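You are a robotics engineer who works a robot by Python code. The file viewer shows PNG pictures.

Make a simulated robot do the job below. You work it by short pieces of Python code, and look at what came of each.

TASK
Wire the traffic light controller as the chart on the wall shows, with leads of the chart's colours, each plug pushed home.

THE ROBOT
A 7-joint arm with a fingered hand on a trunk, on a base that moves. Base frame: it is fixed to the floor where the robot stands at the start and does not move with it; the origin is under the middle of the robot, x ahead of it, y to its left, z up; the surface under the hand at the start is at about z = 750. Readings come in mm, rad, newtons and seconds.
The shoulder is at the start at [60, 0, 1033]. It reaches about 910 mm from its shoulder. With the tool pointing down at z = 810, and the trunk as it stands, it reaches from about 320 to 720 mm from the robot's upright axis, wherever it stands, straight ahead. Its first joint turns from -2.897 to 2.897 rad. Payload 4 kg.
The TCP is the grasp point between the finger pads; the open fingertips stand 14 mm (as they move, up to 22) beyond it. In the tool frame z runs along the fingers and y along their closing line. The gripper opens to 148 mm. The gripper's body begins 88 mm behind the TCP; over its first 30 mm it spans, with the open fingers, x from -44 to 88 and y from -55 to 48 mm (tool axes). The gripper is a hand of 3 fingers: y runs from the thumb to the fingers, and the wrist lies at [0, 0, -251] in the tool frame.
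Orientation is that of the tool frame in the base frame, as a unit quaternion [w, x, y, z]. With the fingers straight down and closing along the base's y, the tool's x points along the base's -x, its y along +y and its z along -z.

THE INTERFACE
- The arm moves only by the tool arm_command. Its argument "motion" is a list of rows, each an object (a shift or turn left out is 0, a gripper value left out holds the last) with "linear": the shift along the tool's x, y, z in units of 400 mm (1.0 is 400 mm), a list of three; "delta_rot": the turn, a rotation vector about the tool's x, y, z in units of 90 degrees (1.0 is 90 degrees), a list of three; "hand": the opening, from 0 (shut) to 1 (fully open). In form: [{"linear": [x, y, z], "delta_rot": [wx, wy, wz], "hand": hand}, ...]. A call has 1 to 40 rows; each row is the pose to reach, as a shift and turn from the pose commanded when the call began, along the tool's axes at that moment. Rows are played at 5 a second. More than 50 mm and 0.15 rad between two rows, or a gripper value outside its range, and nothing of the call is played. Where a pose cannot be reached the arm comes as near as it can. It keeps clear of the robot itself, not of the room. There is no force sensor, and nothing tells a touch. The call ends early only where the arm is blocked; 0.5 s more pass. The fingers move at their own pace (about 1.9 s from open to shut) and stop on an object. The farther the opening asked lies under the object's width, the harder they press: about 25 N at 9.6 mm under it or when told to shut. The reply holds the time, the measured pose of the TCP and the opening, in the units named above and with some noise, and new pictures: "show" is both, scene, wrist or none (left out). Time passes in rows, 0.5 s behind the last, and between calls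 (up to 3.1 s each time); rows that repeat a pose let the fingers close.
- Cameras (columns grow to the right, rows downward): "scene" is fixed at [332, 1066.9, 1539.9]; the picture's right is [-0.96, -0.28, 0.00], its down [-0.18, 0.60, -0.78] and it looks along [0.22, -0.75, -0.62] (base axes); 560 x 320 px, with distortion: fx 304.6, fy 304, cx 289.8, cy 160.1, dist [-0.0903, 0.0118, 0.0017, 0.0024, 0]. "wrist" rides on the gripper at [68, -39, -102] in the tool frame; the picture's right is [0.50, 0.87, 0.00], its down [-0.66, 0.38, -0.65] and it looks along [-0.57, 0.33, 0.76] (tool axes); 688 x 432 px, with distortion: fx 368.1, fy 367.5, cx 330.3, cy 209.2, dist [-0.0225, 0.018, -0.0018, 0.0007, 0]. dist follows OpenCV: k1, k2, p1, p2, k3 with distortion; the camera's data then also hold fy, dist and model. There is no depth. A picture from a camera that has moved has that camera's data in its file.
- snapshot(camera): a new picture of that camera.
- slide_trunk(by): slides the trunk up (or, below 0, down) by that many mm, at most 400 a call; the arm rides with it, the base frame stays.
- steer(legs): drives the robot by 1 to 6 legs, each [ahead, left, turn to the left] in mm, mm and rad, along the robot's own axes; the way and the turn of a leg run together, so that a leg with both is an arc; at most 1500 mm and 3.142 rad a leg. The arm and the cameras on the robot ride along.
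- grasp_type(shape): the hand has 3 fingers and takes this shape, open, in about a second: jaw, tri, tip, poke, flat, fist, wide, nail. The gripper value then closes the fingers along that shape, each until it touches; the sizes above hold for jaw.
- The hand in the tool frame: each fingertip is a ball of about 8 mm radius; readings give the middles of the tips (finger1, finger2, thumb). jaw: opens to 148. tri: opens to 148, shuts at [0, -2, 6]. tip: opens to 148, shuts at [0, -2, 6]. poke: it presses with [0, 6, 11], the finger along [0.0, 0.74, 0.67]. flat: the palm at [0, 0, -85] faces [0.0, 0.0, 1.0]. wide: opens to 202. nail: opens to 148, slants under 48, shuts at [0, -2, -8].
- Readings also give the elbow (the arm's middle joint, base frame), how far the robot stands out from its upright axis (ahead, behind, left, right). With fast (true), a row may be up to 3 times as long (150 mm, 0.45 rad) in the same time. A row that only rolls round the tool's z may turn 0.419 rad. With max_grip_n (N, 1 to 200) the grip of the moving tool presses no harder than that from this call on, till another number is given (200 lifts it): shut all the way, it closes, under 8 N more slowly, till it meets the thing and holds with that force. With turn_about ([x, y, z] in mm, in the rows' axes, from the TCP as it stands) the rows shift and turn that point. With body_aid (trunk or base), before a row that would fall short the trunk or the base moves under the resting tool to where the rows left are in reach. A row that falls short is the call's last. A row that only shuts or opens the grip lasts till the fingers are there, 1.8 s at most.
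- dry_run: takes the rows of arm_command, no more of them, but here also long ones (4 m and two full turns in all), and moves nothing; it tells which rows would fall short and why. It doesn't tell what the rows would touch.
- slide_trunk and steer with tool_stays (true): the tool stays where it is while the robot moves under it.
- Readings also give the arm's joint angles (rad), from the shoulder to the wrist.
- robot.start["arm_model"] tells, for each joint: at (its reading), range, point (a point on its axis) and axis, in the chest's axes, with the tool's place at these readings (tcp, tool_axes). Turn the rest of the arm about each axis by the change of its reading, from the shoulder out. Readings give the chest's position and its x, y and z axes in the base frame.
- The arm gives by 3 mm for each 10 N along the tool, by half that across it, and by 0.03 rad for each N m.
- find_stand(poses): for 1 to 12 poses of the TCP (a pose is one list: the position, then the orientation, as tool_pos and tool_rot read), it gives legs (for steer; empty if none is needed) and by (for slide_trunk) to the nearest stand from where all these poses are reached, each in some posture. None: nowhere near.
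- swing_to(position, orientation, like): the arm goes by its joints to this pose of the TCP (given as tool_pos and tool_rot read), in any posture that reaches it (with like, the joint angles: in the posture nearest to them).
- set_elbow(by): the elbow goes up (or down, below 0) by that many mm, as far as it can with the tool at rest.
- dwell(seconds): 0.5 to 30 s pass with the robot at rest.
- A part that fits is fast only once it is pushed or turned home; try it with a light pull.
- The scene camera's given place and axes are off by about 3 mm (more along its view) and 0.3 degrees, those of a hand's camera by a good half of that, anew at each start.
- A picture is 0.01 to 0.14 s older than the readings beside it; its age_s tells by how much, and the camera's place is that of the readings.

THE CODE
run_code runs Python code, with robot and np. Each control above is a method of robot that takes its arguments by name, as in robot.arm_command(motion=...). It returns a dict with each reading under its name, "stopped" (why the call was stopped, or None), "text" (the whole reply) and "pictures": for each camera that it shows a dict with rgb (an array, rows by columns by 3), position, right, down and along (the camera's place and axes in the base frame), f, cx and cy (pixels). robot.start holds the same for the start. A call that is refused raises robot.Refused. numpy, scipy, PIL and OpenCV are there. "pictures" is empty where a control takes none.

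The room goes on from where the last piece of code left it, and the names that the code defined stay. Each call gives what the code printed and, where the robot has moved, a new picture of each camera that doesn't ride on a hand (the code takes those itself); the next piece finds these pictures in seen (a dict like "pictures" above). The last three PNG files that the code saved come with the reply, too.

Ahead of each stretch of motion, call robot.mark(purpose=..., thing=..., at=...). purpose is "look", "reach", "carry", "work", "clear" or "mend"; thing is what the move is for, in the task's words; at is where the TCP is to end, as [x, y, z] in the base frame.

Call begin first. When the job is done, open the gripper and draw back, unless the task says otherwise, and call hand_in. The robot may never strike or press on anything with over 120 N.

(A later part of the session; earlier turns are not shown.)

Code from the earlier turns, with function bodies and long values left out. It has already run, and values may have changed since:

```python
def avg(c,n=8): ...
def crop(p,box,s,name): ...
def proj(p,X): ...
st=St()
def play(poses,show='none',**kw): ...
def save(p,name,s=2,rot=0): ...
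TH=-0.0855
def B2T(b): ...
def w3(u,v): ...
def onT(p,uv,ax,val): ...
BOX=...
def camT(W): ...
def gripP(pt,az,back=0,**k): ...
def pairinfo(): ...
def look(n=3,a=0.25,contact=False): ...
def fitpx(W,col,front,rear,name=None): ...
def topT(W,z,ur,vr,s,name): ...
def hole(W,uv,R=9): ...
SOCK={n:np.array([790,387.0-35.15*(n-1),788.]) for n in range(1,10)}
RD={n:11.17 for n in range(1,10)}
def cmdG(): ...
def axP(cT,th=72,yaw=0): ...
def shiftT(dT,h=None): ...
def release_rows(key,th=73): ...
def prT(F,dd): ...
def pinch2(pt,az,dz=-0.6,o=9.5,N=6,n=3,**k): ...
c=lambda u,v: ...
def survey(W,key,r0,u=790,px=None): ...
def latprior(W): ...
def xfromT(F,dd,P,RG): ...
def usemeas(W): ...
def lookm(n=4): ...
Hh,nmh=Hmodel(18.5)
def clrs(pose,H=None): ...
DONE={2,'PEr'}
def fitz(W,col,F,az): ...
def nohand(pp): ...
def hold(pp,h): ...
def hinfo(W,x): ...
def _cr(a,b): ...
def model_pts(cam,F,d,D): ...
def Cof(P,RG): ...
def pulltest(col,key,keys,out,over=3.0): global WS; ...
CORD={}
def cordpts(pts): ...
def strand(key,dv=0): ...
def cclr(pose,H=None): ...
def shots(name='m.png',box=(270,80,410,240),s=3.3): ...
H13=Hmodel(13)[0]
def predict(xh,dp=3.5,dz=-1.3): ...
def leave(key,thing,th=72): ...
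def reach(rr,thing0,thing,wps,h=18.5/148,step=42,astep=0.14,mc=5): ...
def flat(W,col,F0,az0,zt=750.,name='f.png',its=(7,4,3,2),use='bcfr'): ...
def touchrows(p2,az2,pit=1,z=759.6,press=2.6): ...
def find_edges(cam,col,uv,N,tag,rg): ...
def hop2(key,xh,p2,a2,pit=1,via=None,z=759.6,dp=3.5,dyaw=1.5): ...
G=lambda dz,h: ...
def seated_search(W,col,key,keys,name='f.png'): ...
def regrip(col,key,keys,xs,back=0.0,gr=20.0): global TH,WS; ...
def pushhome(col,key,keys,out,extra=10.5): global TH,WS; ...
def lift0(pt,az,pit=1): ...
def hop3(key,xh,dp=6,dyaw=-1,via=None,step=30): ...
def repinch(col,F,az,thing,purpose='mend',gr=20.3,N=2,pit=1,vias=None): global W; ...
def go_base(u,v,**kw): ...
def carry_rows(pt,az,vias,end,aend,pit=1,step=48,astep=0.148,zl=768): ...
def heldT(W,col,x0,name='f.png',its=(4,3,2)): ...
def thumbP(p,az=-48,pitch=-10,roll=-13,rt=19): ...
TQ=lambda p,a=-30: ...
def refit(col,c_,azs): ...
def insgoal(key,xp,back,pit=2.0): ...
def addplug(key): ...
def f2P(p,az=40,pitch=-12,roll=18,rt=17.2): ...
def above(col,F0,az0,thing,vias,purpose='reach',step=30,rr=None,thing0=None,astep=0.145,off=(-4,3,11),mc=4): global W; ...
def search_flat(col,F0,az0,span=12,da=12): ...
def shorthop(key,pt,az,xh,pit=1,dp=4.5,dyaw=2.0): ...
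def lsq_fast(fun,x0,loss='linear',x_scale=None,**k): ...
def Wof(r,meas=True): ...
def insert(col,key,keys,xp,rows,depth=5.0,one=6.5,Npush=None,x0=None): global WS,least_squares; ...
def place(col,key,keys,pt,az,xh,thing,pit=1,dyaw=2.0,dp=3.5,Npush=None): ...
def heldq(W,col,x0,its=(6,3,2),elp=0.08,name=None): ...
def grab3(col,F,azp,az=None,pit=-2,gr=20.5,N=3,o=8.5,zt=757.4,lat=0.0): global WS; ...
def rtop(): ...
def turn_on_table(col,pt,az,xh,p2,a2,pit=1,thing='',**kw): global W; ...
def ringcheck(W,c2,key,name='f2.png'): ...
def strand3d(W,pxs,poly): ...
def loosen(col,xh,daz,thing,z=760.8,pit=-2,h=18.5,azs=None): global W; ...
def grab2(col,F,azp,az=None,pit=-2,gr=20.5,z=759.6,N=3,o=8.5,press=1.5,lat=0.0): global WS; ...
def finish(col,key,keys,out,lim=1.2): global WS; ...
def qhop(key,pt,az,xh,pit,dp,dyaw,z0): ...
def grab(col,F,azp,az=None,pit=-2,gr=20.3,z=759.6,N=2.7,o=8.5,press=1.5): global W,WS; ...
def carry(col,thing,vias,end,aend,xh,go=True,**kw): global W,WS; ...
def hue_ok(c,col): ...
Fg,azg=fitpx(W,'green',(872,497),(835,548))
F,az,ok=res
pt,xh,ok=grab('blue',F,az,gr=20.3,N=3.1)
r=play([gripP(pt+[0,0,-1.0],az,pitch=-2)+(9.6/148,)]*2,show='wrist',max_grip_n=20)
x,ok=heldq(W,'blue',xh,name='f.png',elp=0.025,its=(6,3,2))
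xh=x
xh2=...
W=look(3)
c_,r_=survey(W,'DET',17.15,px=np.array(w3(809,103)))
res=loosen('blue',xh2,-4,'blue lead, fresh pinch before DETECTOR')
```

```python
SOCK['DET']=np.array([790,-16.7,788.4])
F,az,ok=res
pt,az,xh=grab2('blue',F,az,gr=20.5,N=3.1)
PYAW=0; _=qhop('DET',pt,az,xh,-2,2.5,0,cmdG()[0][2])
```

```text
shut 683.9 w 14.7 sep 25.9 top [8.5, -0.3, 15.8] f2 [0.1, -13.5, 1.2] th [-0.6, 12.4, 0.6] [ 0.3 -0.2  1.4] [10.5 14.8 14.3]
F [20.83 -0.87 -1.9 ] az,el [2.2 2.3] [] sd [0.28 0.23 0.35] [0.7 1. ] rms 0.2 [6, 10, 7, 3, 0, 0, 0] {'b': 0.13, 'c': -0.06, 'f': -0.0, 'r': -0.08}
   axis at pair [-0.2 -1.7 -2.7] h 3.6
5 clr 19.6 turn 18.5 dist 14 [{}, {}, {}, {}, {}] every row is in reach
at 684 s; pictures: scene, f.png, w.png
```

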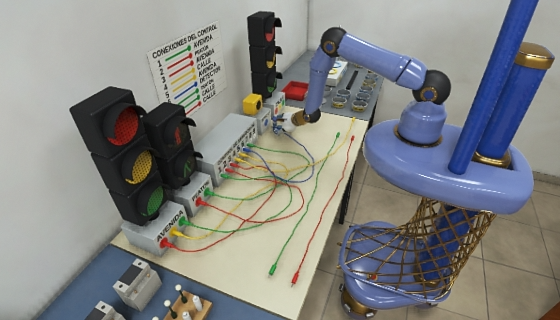

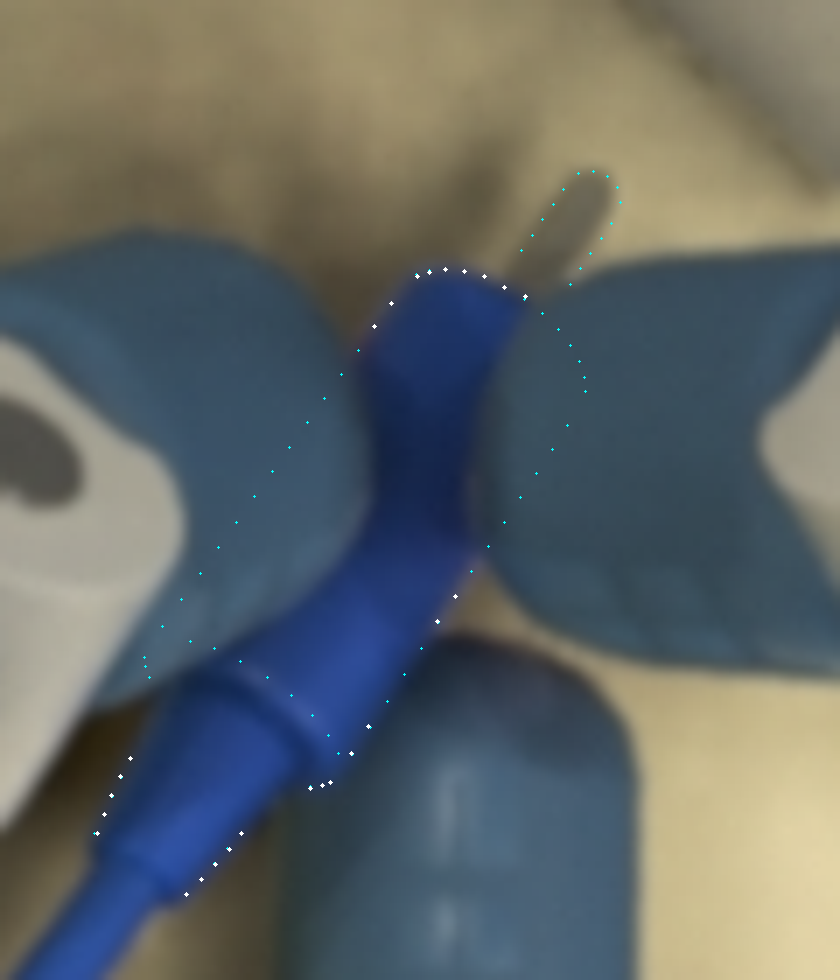

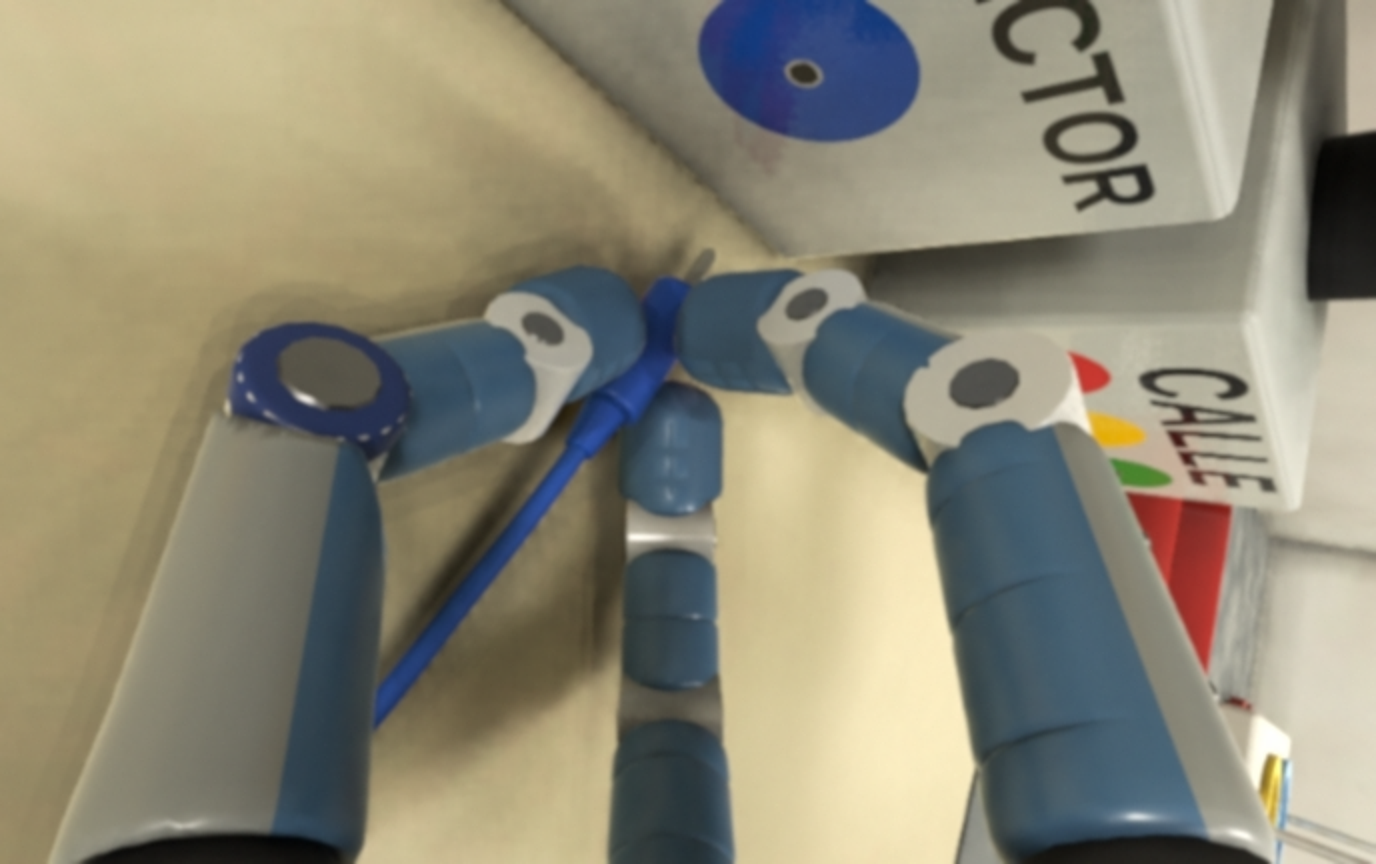

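```python
r=play([gripP(pt+[0,0,-1.5],az,pitch=-2)+(8.5/148,)],show='wrist',max_grip_n=7); W=Wof(r); print(r['time_s'],pairinfo(),rtop()); x,ok=heldq(W,'blue',xh,name='f.png',elp=0.025,its=(6,3,2)); hinfo(W,x)
```

```text
684.6 w 12.8 sep 23.4 top [6.4, -0.8, 13.1] f2 [0.8, -11.8, 1.5] th [0.2, 11.5, 1.3] [ 7.2 13.1 13. ]
F [20.86 -1.17 -1.41] az,el [1.4 2.3] [] sd [0.29 0.23 0.36] [0.7 1. ] rms 0.27 [6, 10, 7, 3, 0, 0, 0] {'b': 0.25, 'c': -0.12, 'f': -0.0, 'r': -0.01}
   axis at pair [ 0.5 -1.7 -2.2] h 3.6
at 685 s; pictures: scene, f.png
```

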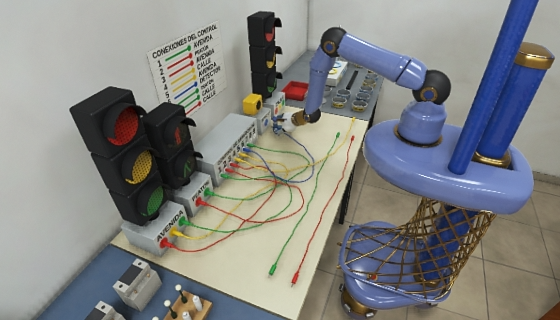

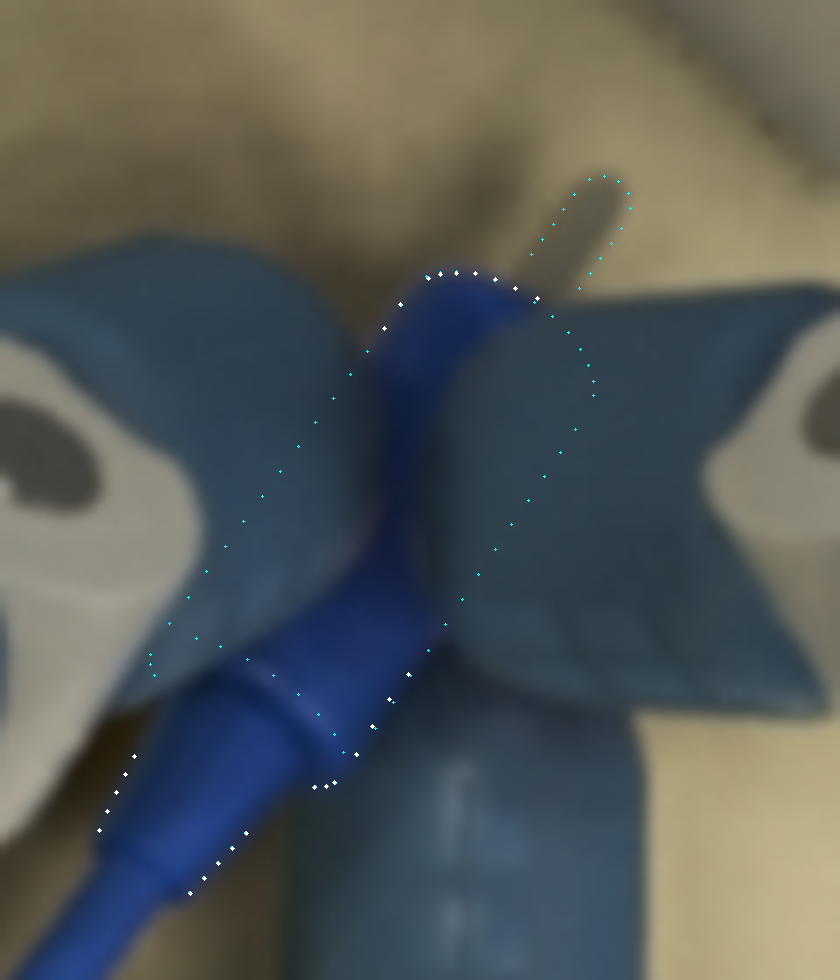

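```python
xh=x; PYAW=0
out=place('blue','DET',['DET'],pt,az,xh,'blue lead, plug to DETECTOR',pit=-2,dyaw=-0.5,dp=2.0)
```

```text
5 clr 19.8 turn 19.8 dist 14 [{}, {}, {}, {}, {}] every row is in reach

686.1 w 13.8 sep 23.2 top [3.6, -0.2, 12.3] f2 [-0.2, -11.6, 2.9] th [0.2, 11.5, 1.3]
F [21.25 -1.82 -1.66] az,el [0.  3.6] [] sd [0.3  0.22 0.35] [0.9 1.4] rms 0.32 [5, 10, 8, 3, 0, 0, 0] {'b': 0.42, 'c': -0.03, 'f': 0.01, 'r': -0.07}
   axis at pair [ 0.  -1.8 -3. ] h 5.1
holes ['DET'] rings {'DET': 35} shift [-0.01 -0.49 -0.35] rot [-0.3 -0.9 -3.8] [] rms 0.71
tip rel socket [-6.35 -2.34 -1.69] plug yaw,pitch [-1.2  0.4]
drift [-0.1 -0.1]
687.2 w 13.2 sep 22.8 top [3.6, -0.2, 12.3] f2 [-0.3, -11.3, 0.4] th [0.2, 11.5, 1.3]
start 15.8 (10, 20, 12)
holes [] rings {'DET': 22} shift [ 0.04 -1.1  -1.17] rot [-0.3 -1.1 -0.7] [] rms 0.42
F [21.44 -1.78 -2.52] az,el [1.1 6.3] [] sd [0.48 0.25 0.29] [1.3 2. ] rms 0.35 [6, 8, 8, 3, 0, 0, 0] {'b': 0.18, 'c': -0.13, 'f': -0.09, 'r': -0.74}
GAP 9.74 yaw,pitch [0.2 2.9] pair mid - axis [-0.   2.3  5.7] pair rel socket [-31.    2.5   4.1]
lag [-1.33 -2.04 -1.16]
at 687 s; pictures: scene, m.png, w.png, f.png
```

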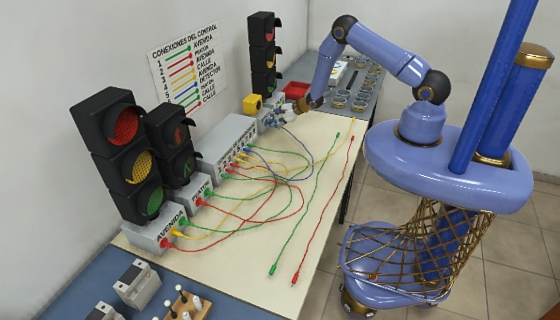

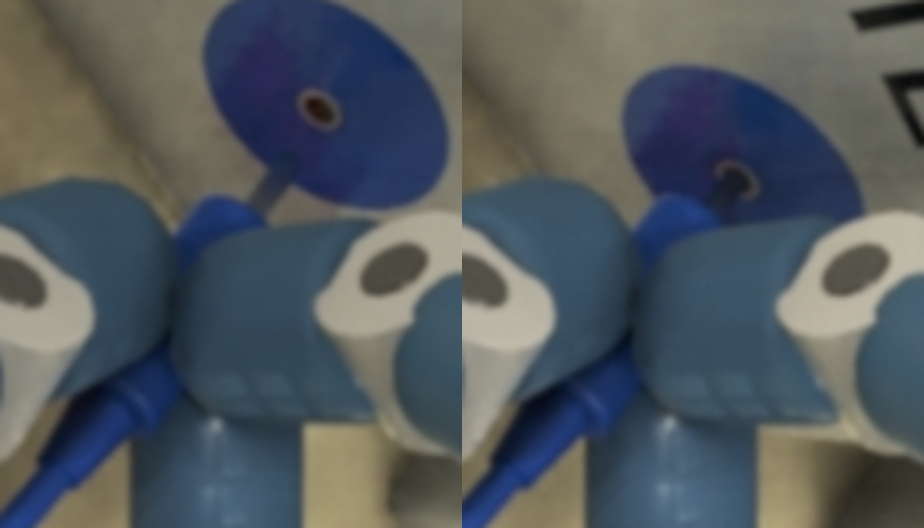

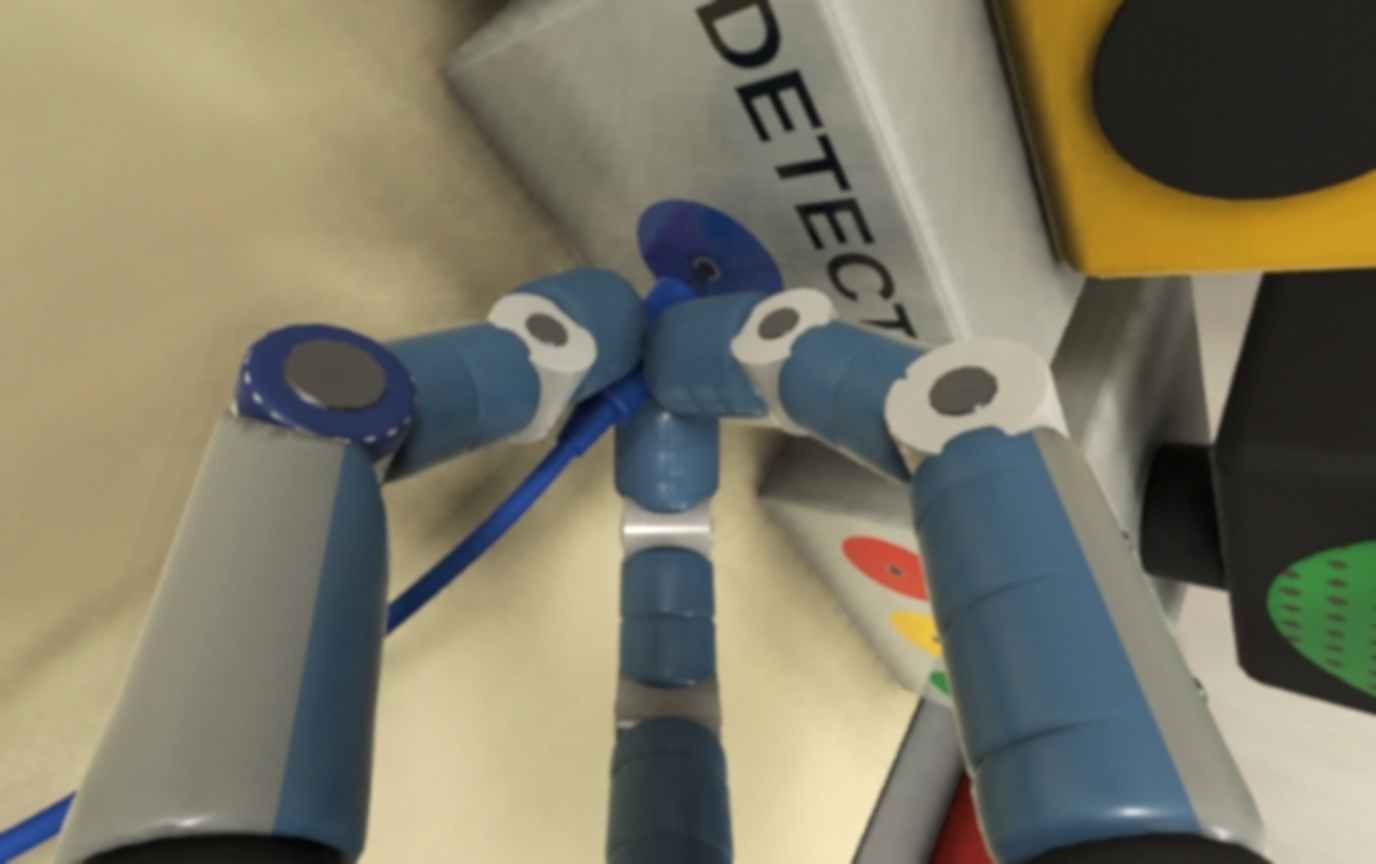

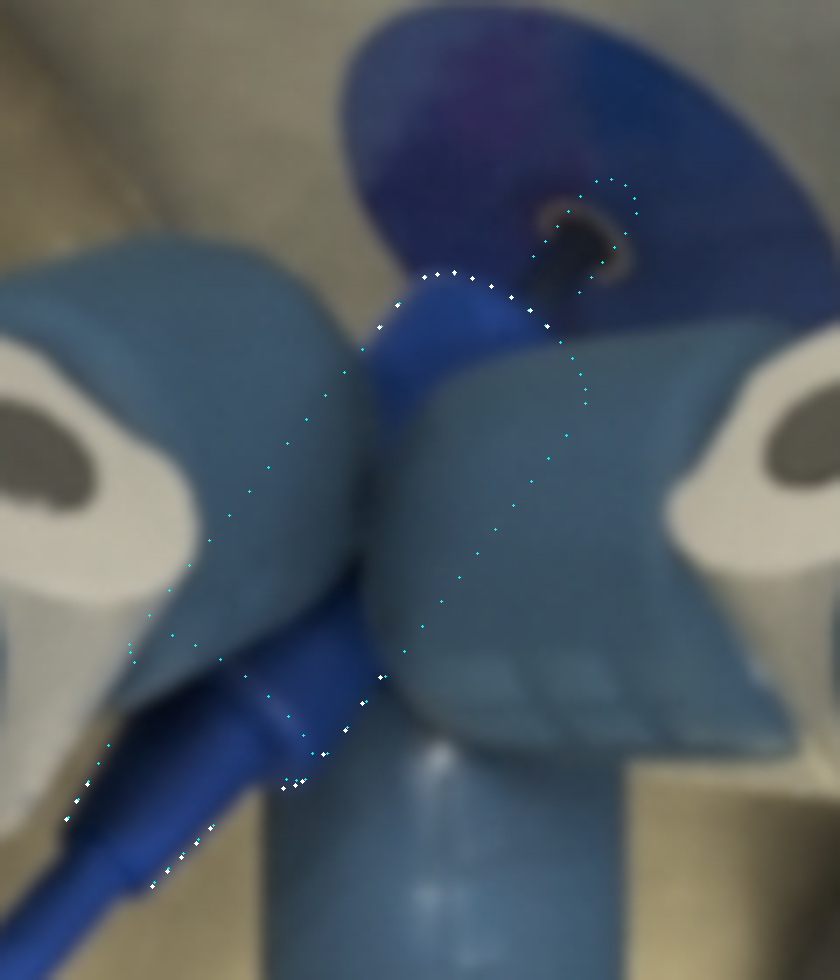

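```python
YB=0; robot.mark(purpose='work',thing='blue lead, plug at DETECTOR',at=st.p.round(0).tolist())
out=regrip('blue','DET',['DET'],out[0])
```

```text
688.7 w 21.1 sep 32.4 top [14.4, 0.1, 21.9] f2 [-1.0, -15.6, -1.9] th [-0.2, 16.8, -2.3]
holes [] rings {'DET': 17} shift [ 0.36 -0.2   0.2 ] rot [-0.4 -0.9  0.2] [] rms 0.16
F [19.57 -1.64 -3.38] az,el [-1.9  6.2] [] sd [0.36 0.2  0.24] [0.9 1.5] rms 0.26 [19, 10, 13, 3, 0, 0, 0] {'b': 0.06, 'c': -0.01, 'f': 0.02, 'r': -0.19}
GAP 10.91 yaw,pitch [-2.9  3. ] pair mid - axis [-0.   1.6  3.5] pair rel socket [-30.9   3.5   1.8]
off [-0.59 -1.55 -0.61]
691.4 w 11.0 sep 18.4 top [11.0, -0.3, 17.3] f2 [0.9, -8.0, 2.4] th [0.2, 10.3, 1.2]
holes [] rings {'DET': 24} shift [ 0.72 -0.54 -0.88] rot [ 0.3 -0.5 -0.3] [] rms 0.24
F [23.61  0.04  1.02] az,el [ -0.  -17.5] [] sd [0.57 0.3  0.49] [1.3 1.1] rms 0.38 [4, 10, 9, 3, 0, 0, 0] {'b': -0.09, 'c': 0.27, 'f': -0.05, 'r': -0.64}
GAP 11.19 yaw,pitch [-1.7  1.8] pair mid - axis [ 0.   1.1 -6.4] pair rel socket [-33.2   2.3  -7.3]
C rel socket [-30.8    1.04  -2.38] lag [-0.36 -1.25 -0.02]
at 691 s; pictures: scene, f.png
```

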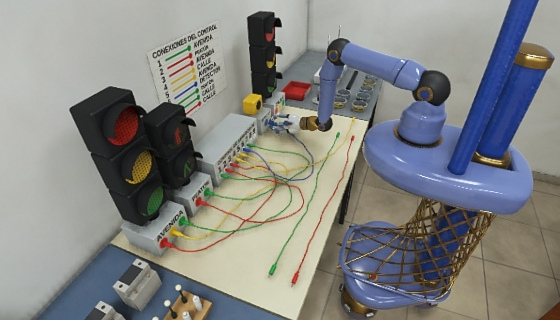

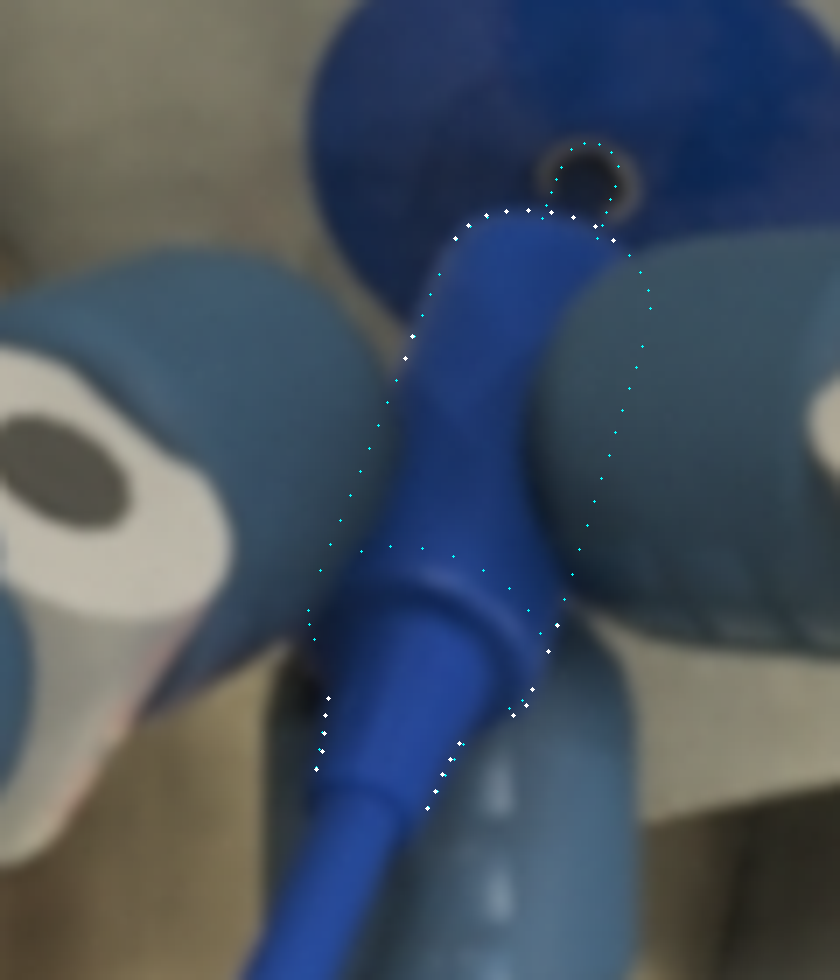

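```python
out=finish('blue','DET',['DET'],out)
```

```text
692.9 w 11.2 sep 18.0 top [11.0, -0.3, 17.3] f2 [-0.1, -7.6, 2.3] th [0.2, 10.3, 1.2]
holes [] rings {'DET': 15} shift [ 0.96 -0.84 -2.26] rot [ 0.4  0.1 -1.2] [] rms 0.6
holes [] rings {'DET': 15} shift [ 0.96 -0.84 -2.26] rot [ 0.4  0.1 -1.2] [] rms 0.6
F [21.7   0.25  1.61] az,el [ -0.  -17.5] [] sd [0.28 0.17 0.25] [0.7 0.7] rms 0.33 [3, 10, 9, 5, 0, 0, 0] {'b': -0.11, 'c': 0.39, 'f': -0.03, 'r': -0.25}
GAP -0.21 yaw,pitch [-0.3 -0.5] pair mid - axis [-0.   1.1 -6.6] pair rel socket [-20.5   1.3  -6.3]
C rel socket [-17.47  -0.05  -1.27] lag [-8.74 -1.54 -0.08]
694.1 w 10.8 sep 16.8 top [11.0, -0.3, 17.3] f2 [1.1, -7.5, 2.0] th [0.4, 9.4, 2.0]
holes [] rings {'DET': 15} shift [ 0.44 -0.52 -1.21] rot [ 0.4  0.5 -0.8] [] rms 0.33
holes [] rings {'DET': 15} shift [ 0.44 -0.52 -1.21] rot [ 0.4  0.5 -0.8] [] rms 0.33
F [22.93 -0.29  1.17] az,el [ -1.3 -18.4] [] sd [0.28 0.16 0.26] [0.8 0.8] rms 0.36 [3, 10, 9, 3, 0, 0, 0] {'b': 0.04, 'c': 0.37, 'f': -0.01, 'r': -0.36}
GAP -0.35 yaw,pitch [-1.5 -1.4] pair mid - axis [ 0.   0.7 -6.5] pair rel socket [-21.1   1.4  -6. ]
C rel socket [-18.64   0.41  -1.31] lag [ 1.83 -1.09 -0.63]
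t 694.1 pos [761.0, -80.4, 789.7] err [ 1.3 -0.   0.2] rerr [-0.     0.001 -0.002] w 10.8 tips [[11.3, 6.9, 5.0], [-8.0, 4.0, 5.3], [0.0, -10.8, 4.7]] q [0.332, 1.335, -0.035, 1.707, -0.36, -1.194, 1.115] base [97.4, 120.8, -0.089]
at 694 s; pictures: scene, f.png, m.png
```

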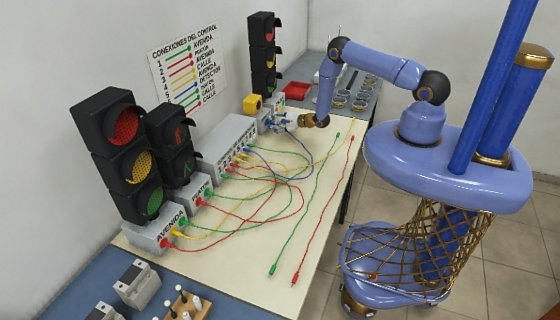

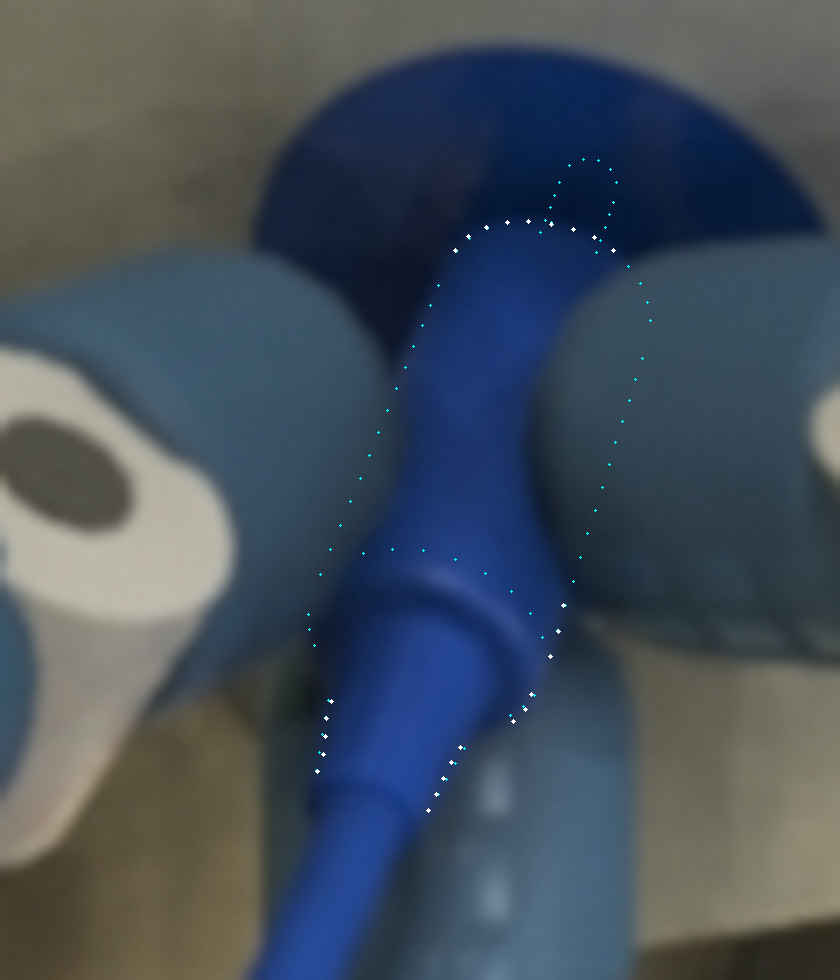

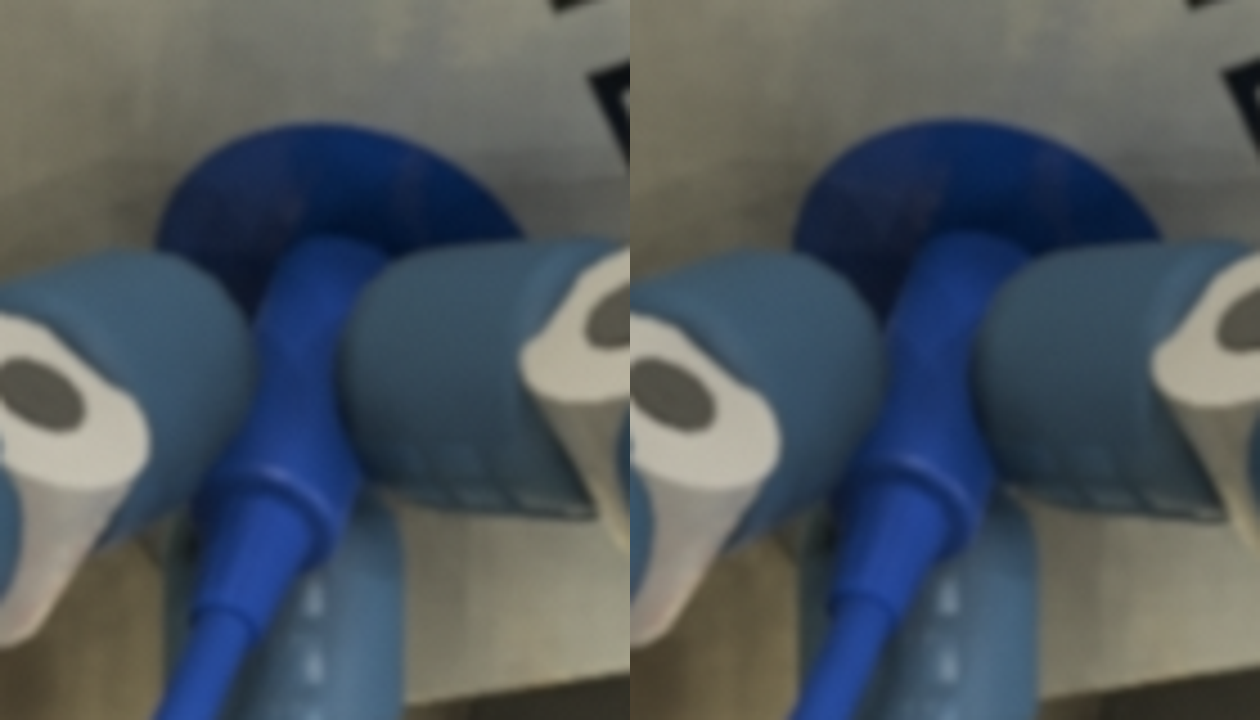

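```python
DONE.add('DET'); addplug('DET'); CORD['DET']=strand('DET',30)
S=avg('scene',6); topT(S,755,(330,830),(-290,790),1.3,'t.png'); W=look(2); save(W,'w.png',2)
for k in ('calle','calleH','calleV','det','head'): print(k,BOX[k])
```

```text
calle ([790, -250, 750], [920, -107, 837])
calleH ([832, -239, 855], [912, -120, 1235])
calleV ([768, -233, 915], [830, -123, 1225])
det ([790, -70.5, 750], [920, 38.7, 836])
head ([825, -57, 836], [884, 24, 906])
at 694 s; pictures: t.png, w.png
```

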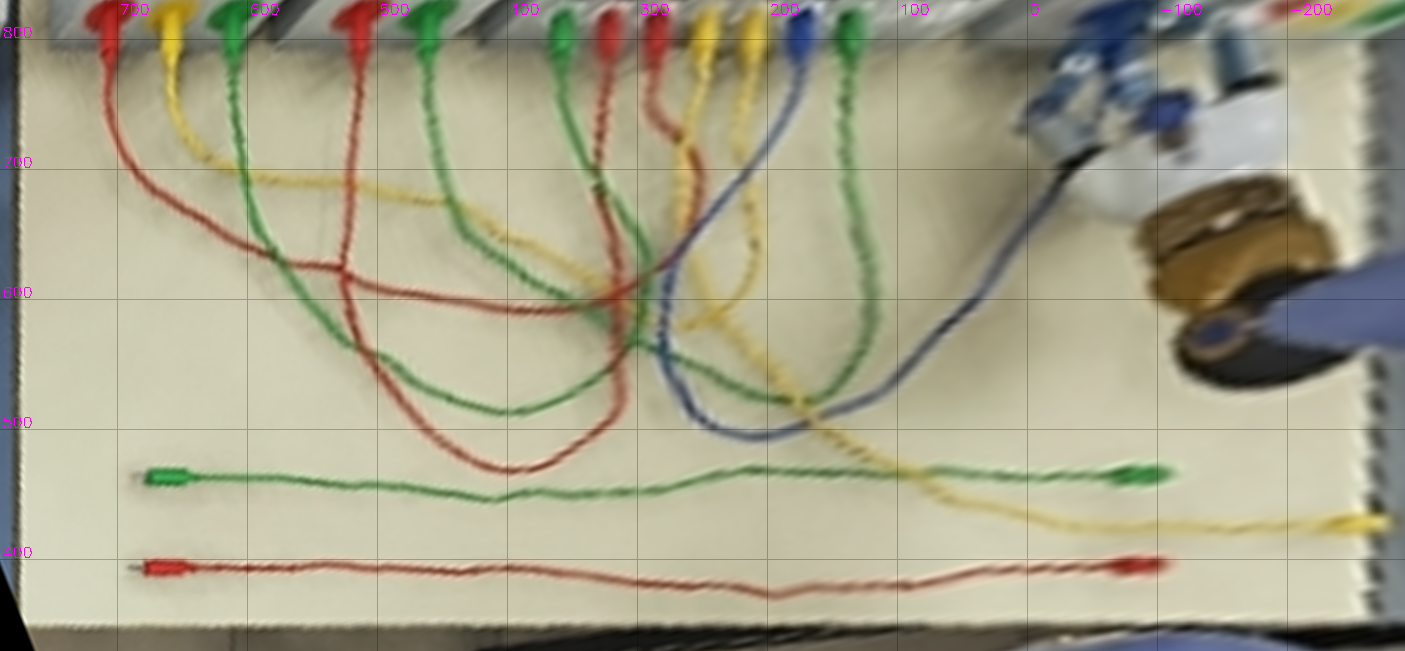

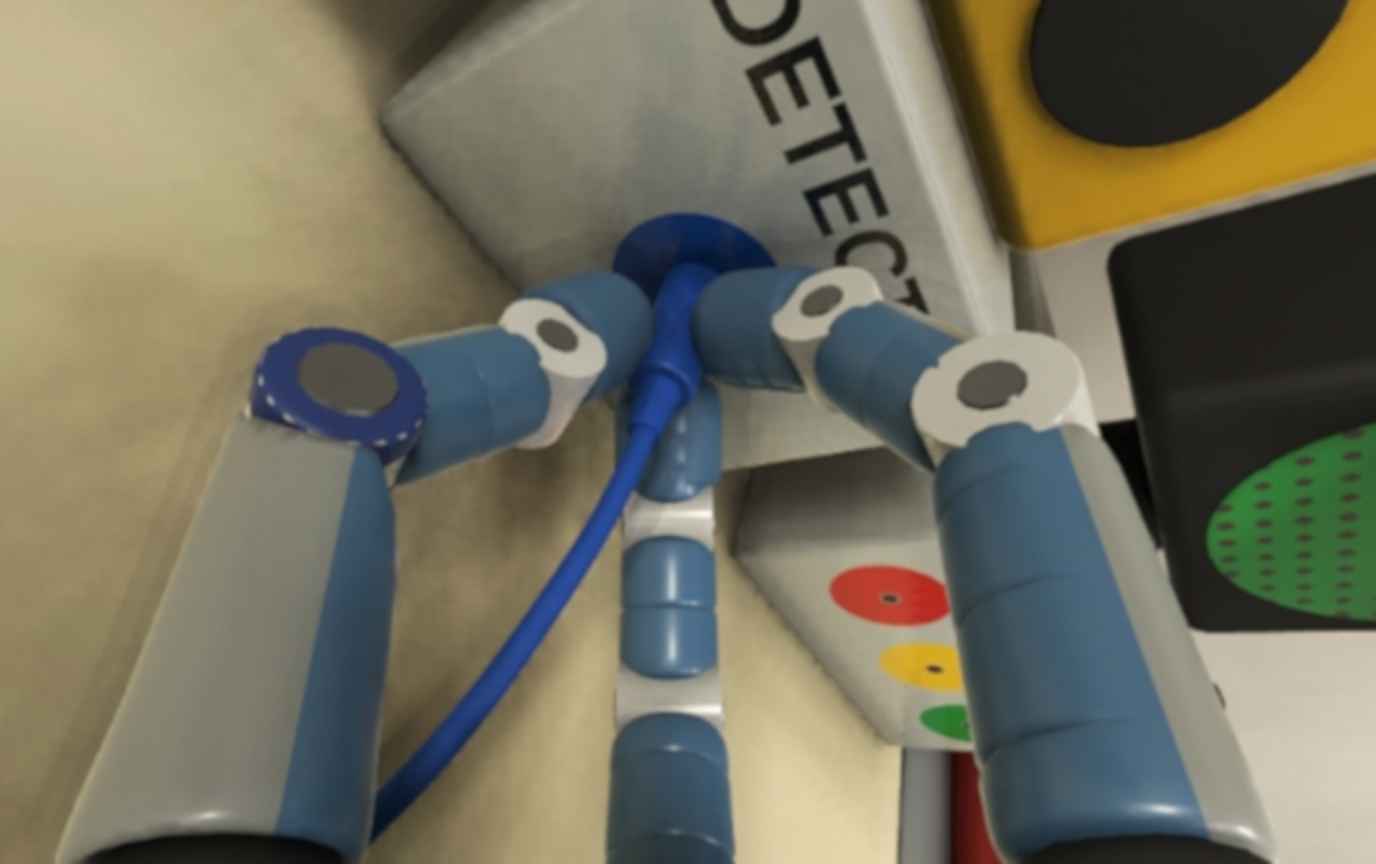

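```python
hs=[hole(W,np.array(w3(*p)),6) for p in ((890,598),(934,669))]
print(onT(W,hs,0,790).round(1),onT(W,hs,2,788.4).round(1)); print('corners',onT(W,[w3(735,553),w3(890,743),w3(900,800),w3(952,800)],2,750).round(0))
BOX['calle']=([790,-267,750],[920,-107,837]); BOX['calleH']=([832,-252,855],[912,-120,1235]); BOX['calleV']=([768,-247,915],[830,-123,1225])
res=above('green',Fg,azg,'green CALLE lead, right plug',[gripP([680,-40,822],-15,pitch=0),gripP([530,-55,810],-62,pitch=1)],step=42,rr=release_rows('DET',TH),thing0='blue lead, plug at DETECTOR',off=(-6,5,13))
print(res)
```

```text
[[ 790.  -135.7  788.2]
 [ 790.  -180.8  788.3]] [[ 789.7 -135.2  788.4]
 [ 789.8 -180.4  788.4]]
corners [[ 792. -110.  750.]
 [ 792. -254.  750.]
 [ 775. -270.  750.]
 [ 801. -348.  750.]]
13 clr 18.8 [] every row is in reach

t 699.4 pos [457.0, -114.2, 781.2] err [ 0.4 -0.1 -0.5] rerr [-0.001 -0.005  0.002] w 17.7 tips [[14.2, 8.5, 6.3], [-14.8, 9.0, 6.0], [-0.3, -16.6, 6.6]] q [0.133, 1.159, 0.145, 2.105, 1.463, -1.138, 1.175] base [97.3, 120.8, -0.089]
[ 0.2 -0.3 -0.4]
start 25.9 [459.2 -97.3 756. ] -91.4
green F [459.  -98.4 756.1] az -90.1 rms 0.46 [14, 10, 11, 4, 0, 0, 0]
(array([458.98598561, -98.43125674, 756.05398226]), np.float64(-90.08342666119805), True)
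at 699 s; pictures: scene, w.png, f.png
```

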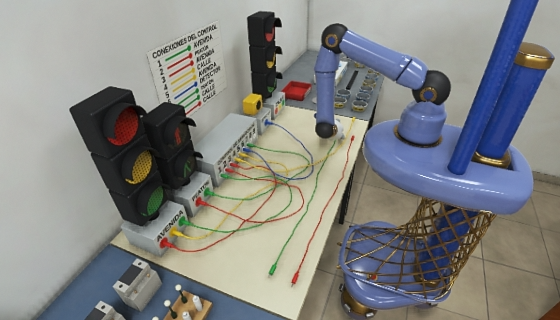

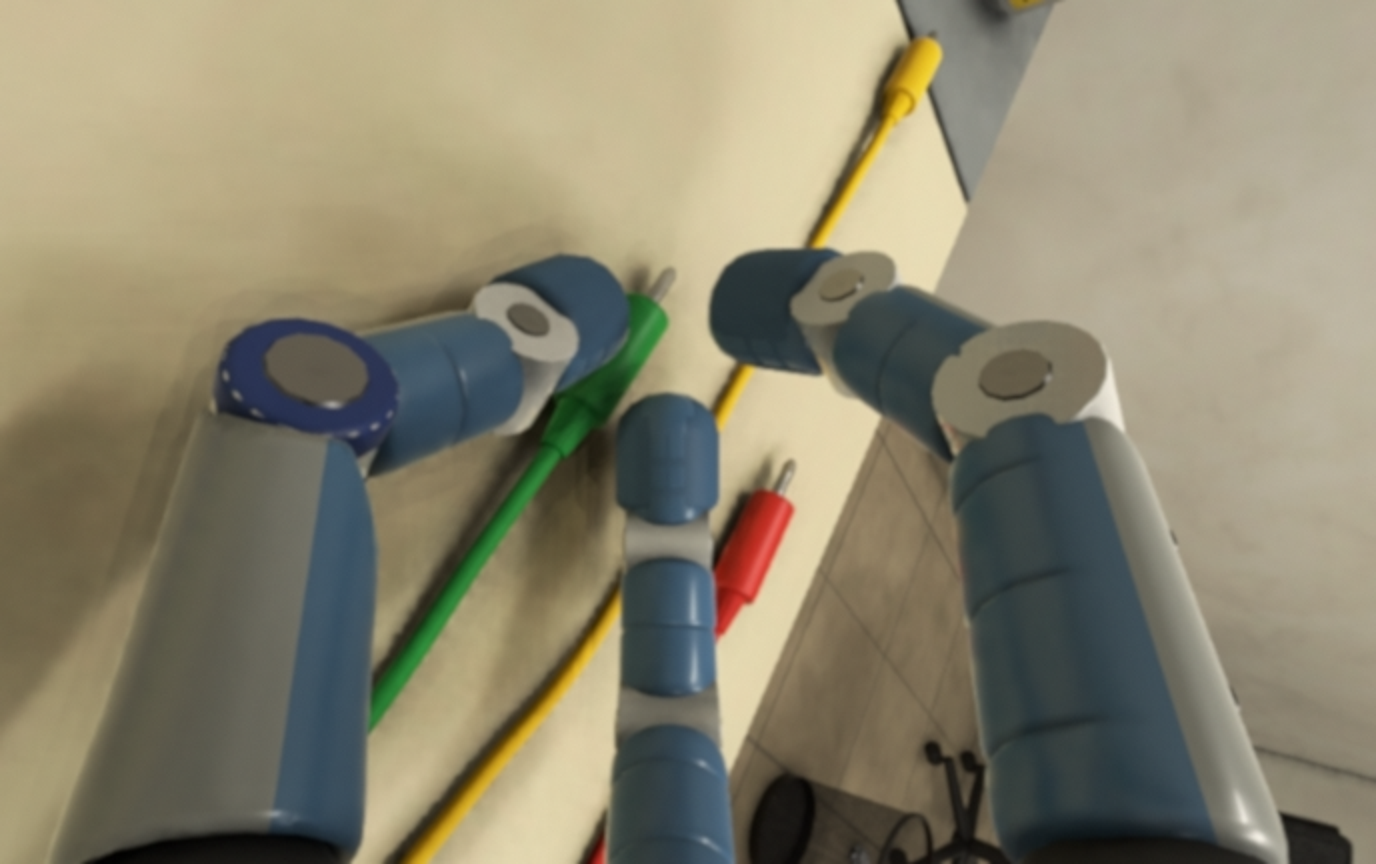

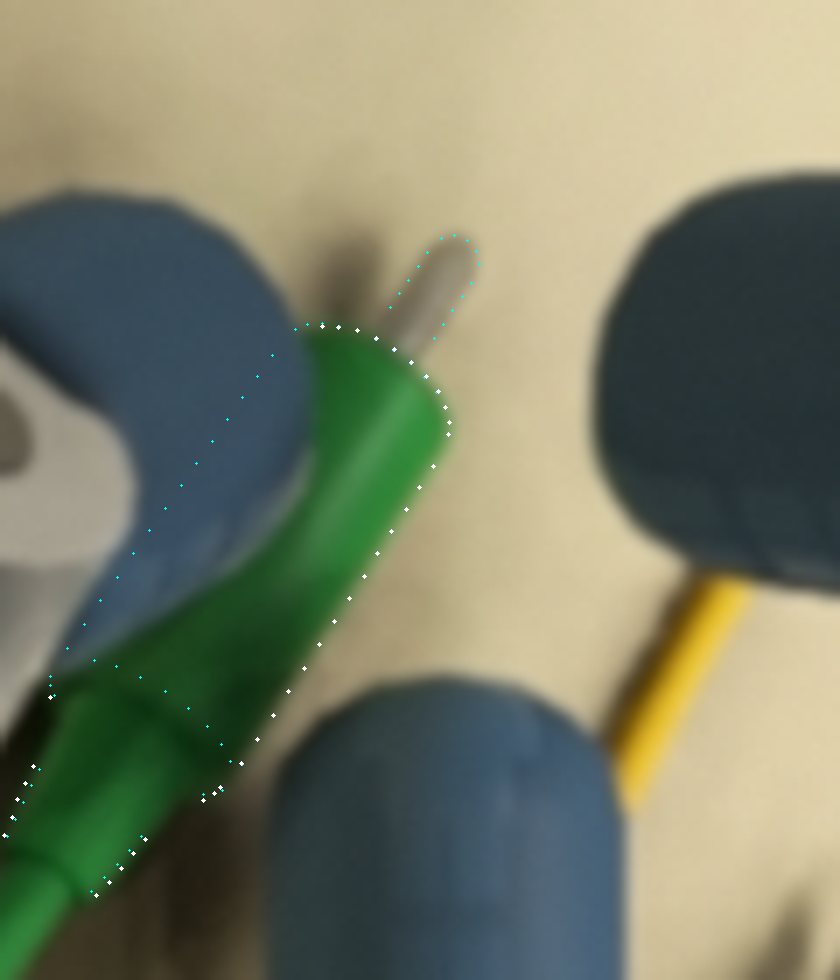

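```python
SOCK['CAr']=np.array([790,-135.5,788.4]); SOCK['CAy']=np.array([790,-180.6,788.4]); SOCK['CAg']=np.array([790,-225.8,788.4])
Fy,azy=fitpx(W,'yellow',(926,50),(900,97)); Fr,azr=fitpx(W,'red',(774,503),(735,587)); print(onT(W,[w3(897,2),w3(968,200)],2,750).round(0))
F,az,ok=res
robot.mark(purpose='reach',thing='green CALLE lead, right plug',at=gripP([459,-78,759.6],az,pitch=-2)[0].round(0).tolist())
pt,xh,ok=grab('green',F,az,gr=20.3,N=6)
print(ok)
VG=[(490,-122,769,-66),(580,-172,769,-40),(680,-205,767,-27)]
_=carry('green','',VG,(744,-226),-22,xh,go=False,pit=-2,step=52,astep=0.2)
```

```text
yellow [ 421.5 -263.   756. ] -90.8 init [ 422.2 -265.5  756. ] -90.2 rms 0.65 43
red [390.8 -95.9 756. ] -89.3 init [390.4 -96.  756. ] -88.9 rms 0.25 38
[[ 439. -270.  750.]
 [ 354. -272.  750.]]
down 700.4 w 17.9 sep 28.3 top [14.0, -0.3, 19.3] f2 [-0.2, -15.2, -1.2] th [0.0, 13.1, -0.3]
shut 701.9 w 14.0 sep 24.2 top [7.2, -0.3, 14.3] f2 [1.0, -12.9, 2.0] th [-0.1, 11.1, 0.5] [ 1.  -0.1  0.4] [ 8.6 13.9 13.1]
F [19.71 -0.07 -0.74] az,el [2.4 2. ] [] sd [0.45 0.33 0.49] [0.9 1.2] rms 0.62 [8, 10, 7, 3, 0, 0, 0] {'b': 0.0, 'c': -0.62, 'f': -0.0, 'r': 0.29}
   axis at pair [ 0.4 -0.9 -1.4] h 2.7
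True
11 26.1 []
every row is in reach

every row is in reach
fingertips at the last pose, as now bent (base frame): [[727.0, -292.0, 774.0], [716.0, -300.0, 762.0], [726.0, -279.0, 761.0]]
at 702 s; pictures: scene, f.png, w.png
```

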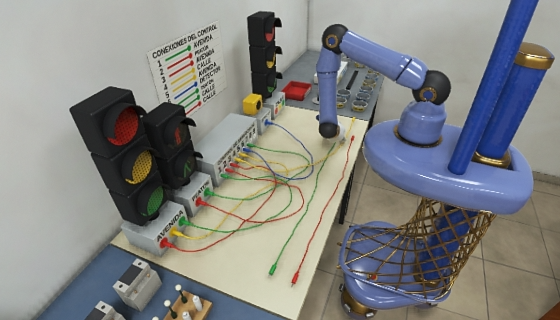

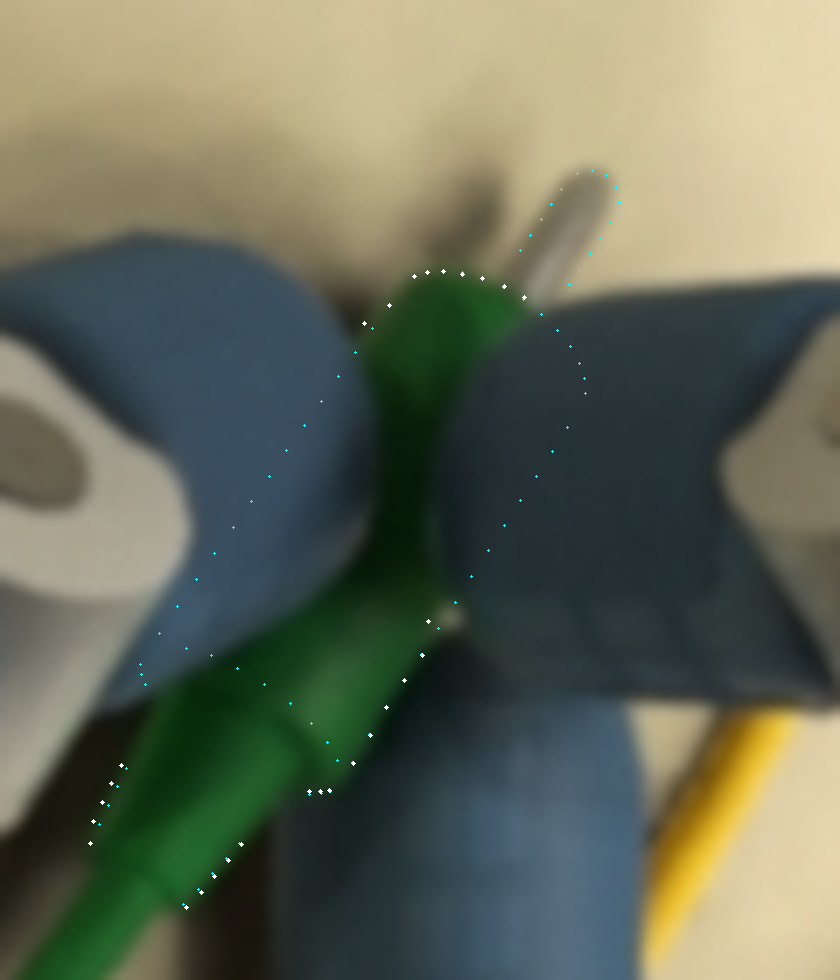

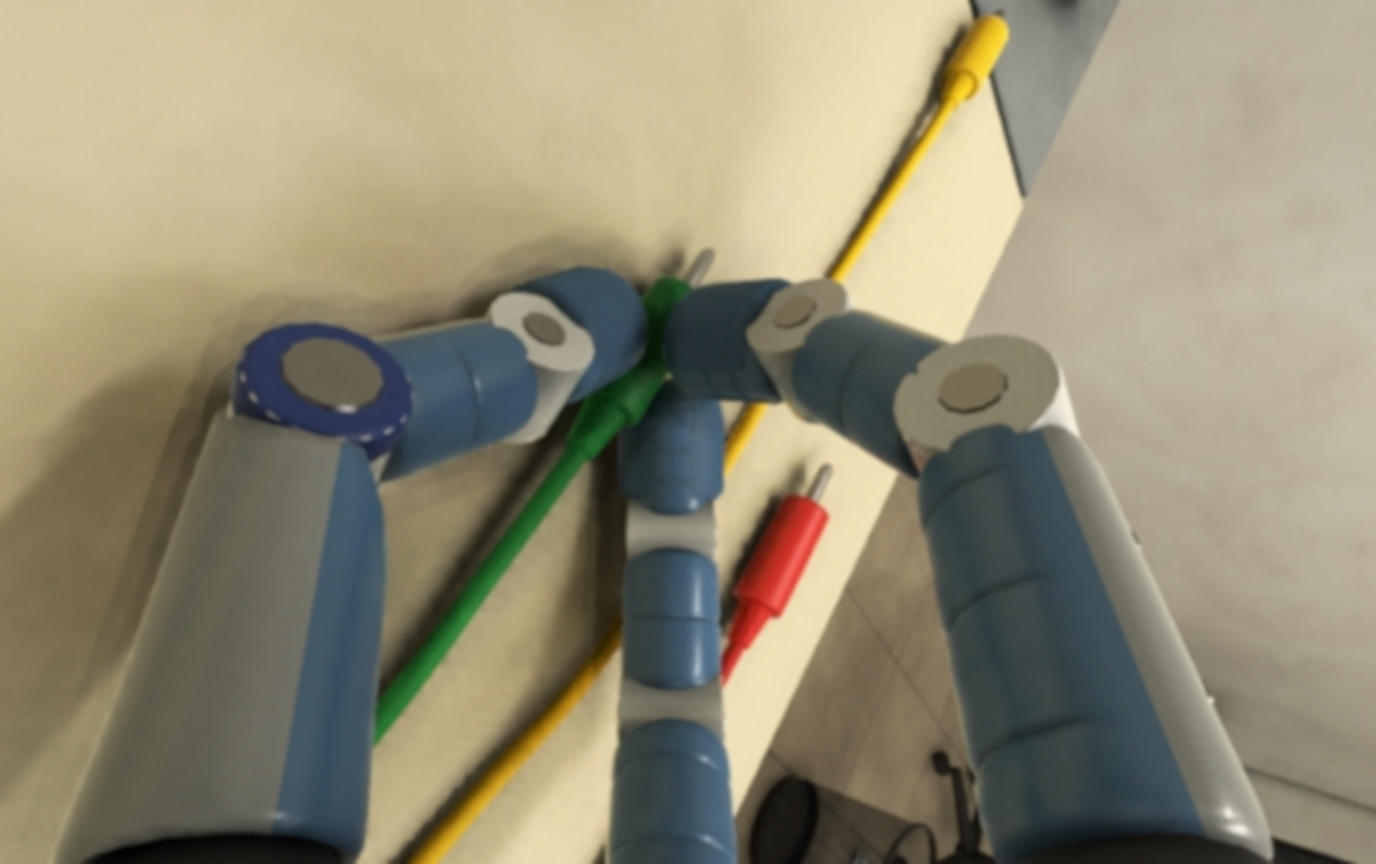

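```python
S=avg('scene',6); topT(S,750,(330,950),(-600,100),1.6,'t.png'); crop(S,(270,70,390,150),9,'m.png')
rows=carry_rows(pt,az,VG,(744,-226),-22,pit=-2,step=52,astep=0.2)+[insgoal('CAg',xh,6.5,1.0)]
for q in rows[4:]:
    X=B2T(q[0]+H13[:,:3]@q[1].T); i=np.argmin(X[:,1]-H13[:,3]); m=(X[:,2]-H13[:,3])<815; print((X[i]-[0,H13[i,3],0]).round(0),nmh[i],'low parts to v',(X[m,1]-H13[m,3]).min().round(0))
```

```text
[ 528. -158.  785.] f1 low parts to v -158.0
[ 568. -178.  785.] f1 low parts to v -178.0
[ 595. -197.  769.] f2 low parts to v -197.0
[ 621. -215.  773.] f2 low parts to v -215.0
[ 639. -235.  782.] f2 low parts to v -235.0
[ 687. -255.  779.] f2 low parts to v -255.0
[ 687. -255.  776.] f2 low parts to v -255.0
[ 702. -271.  804.] f2 low parts to v -271.0
at 702 s; pictures: t.png, m.png
```

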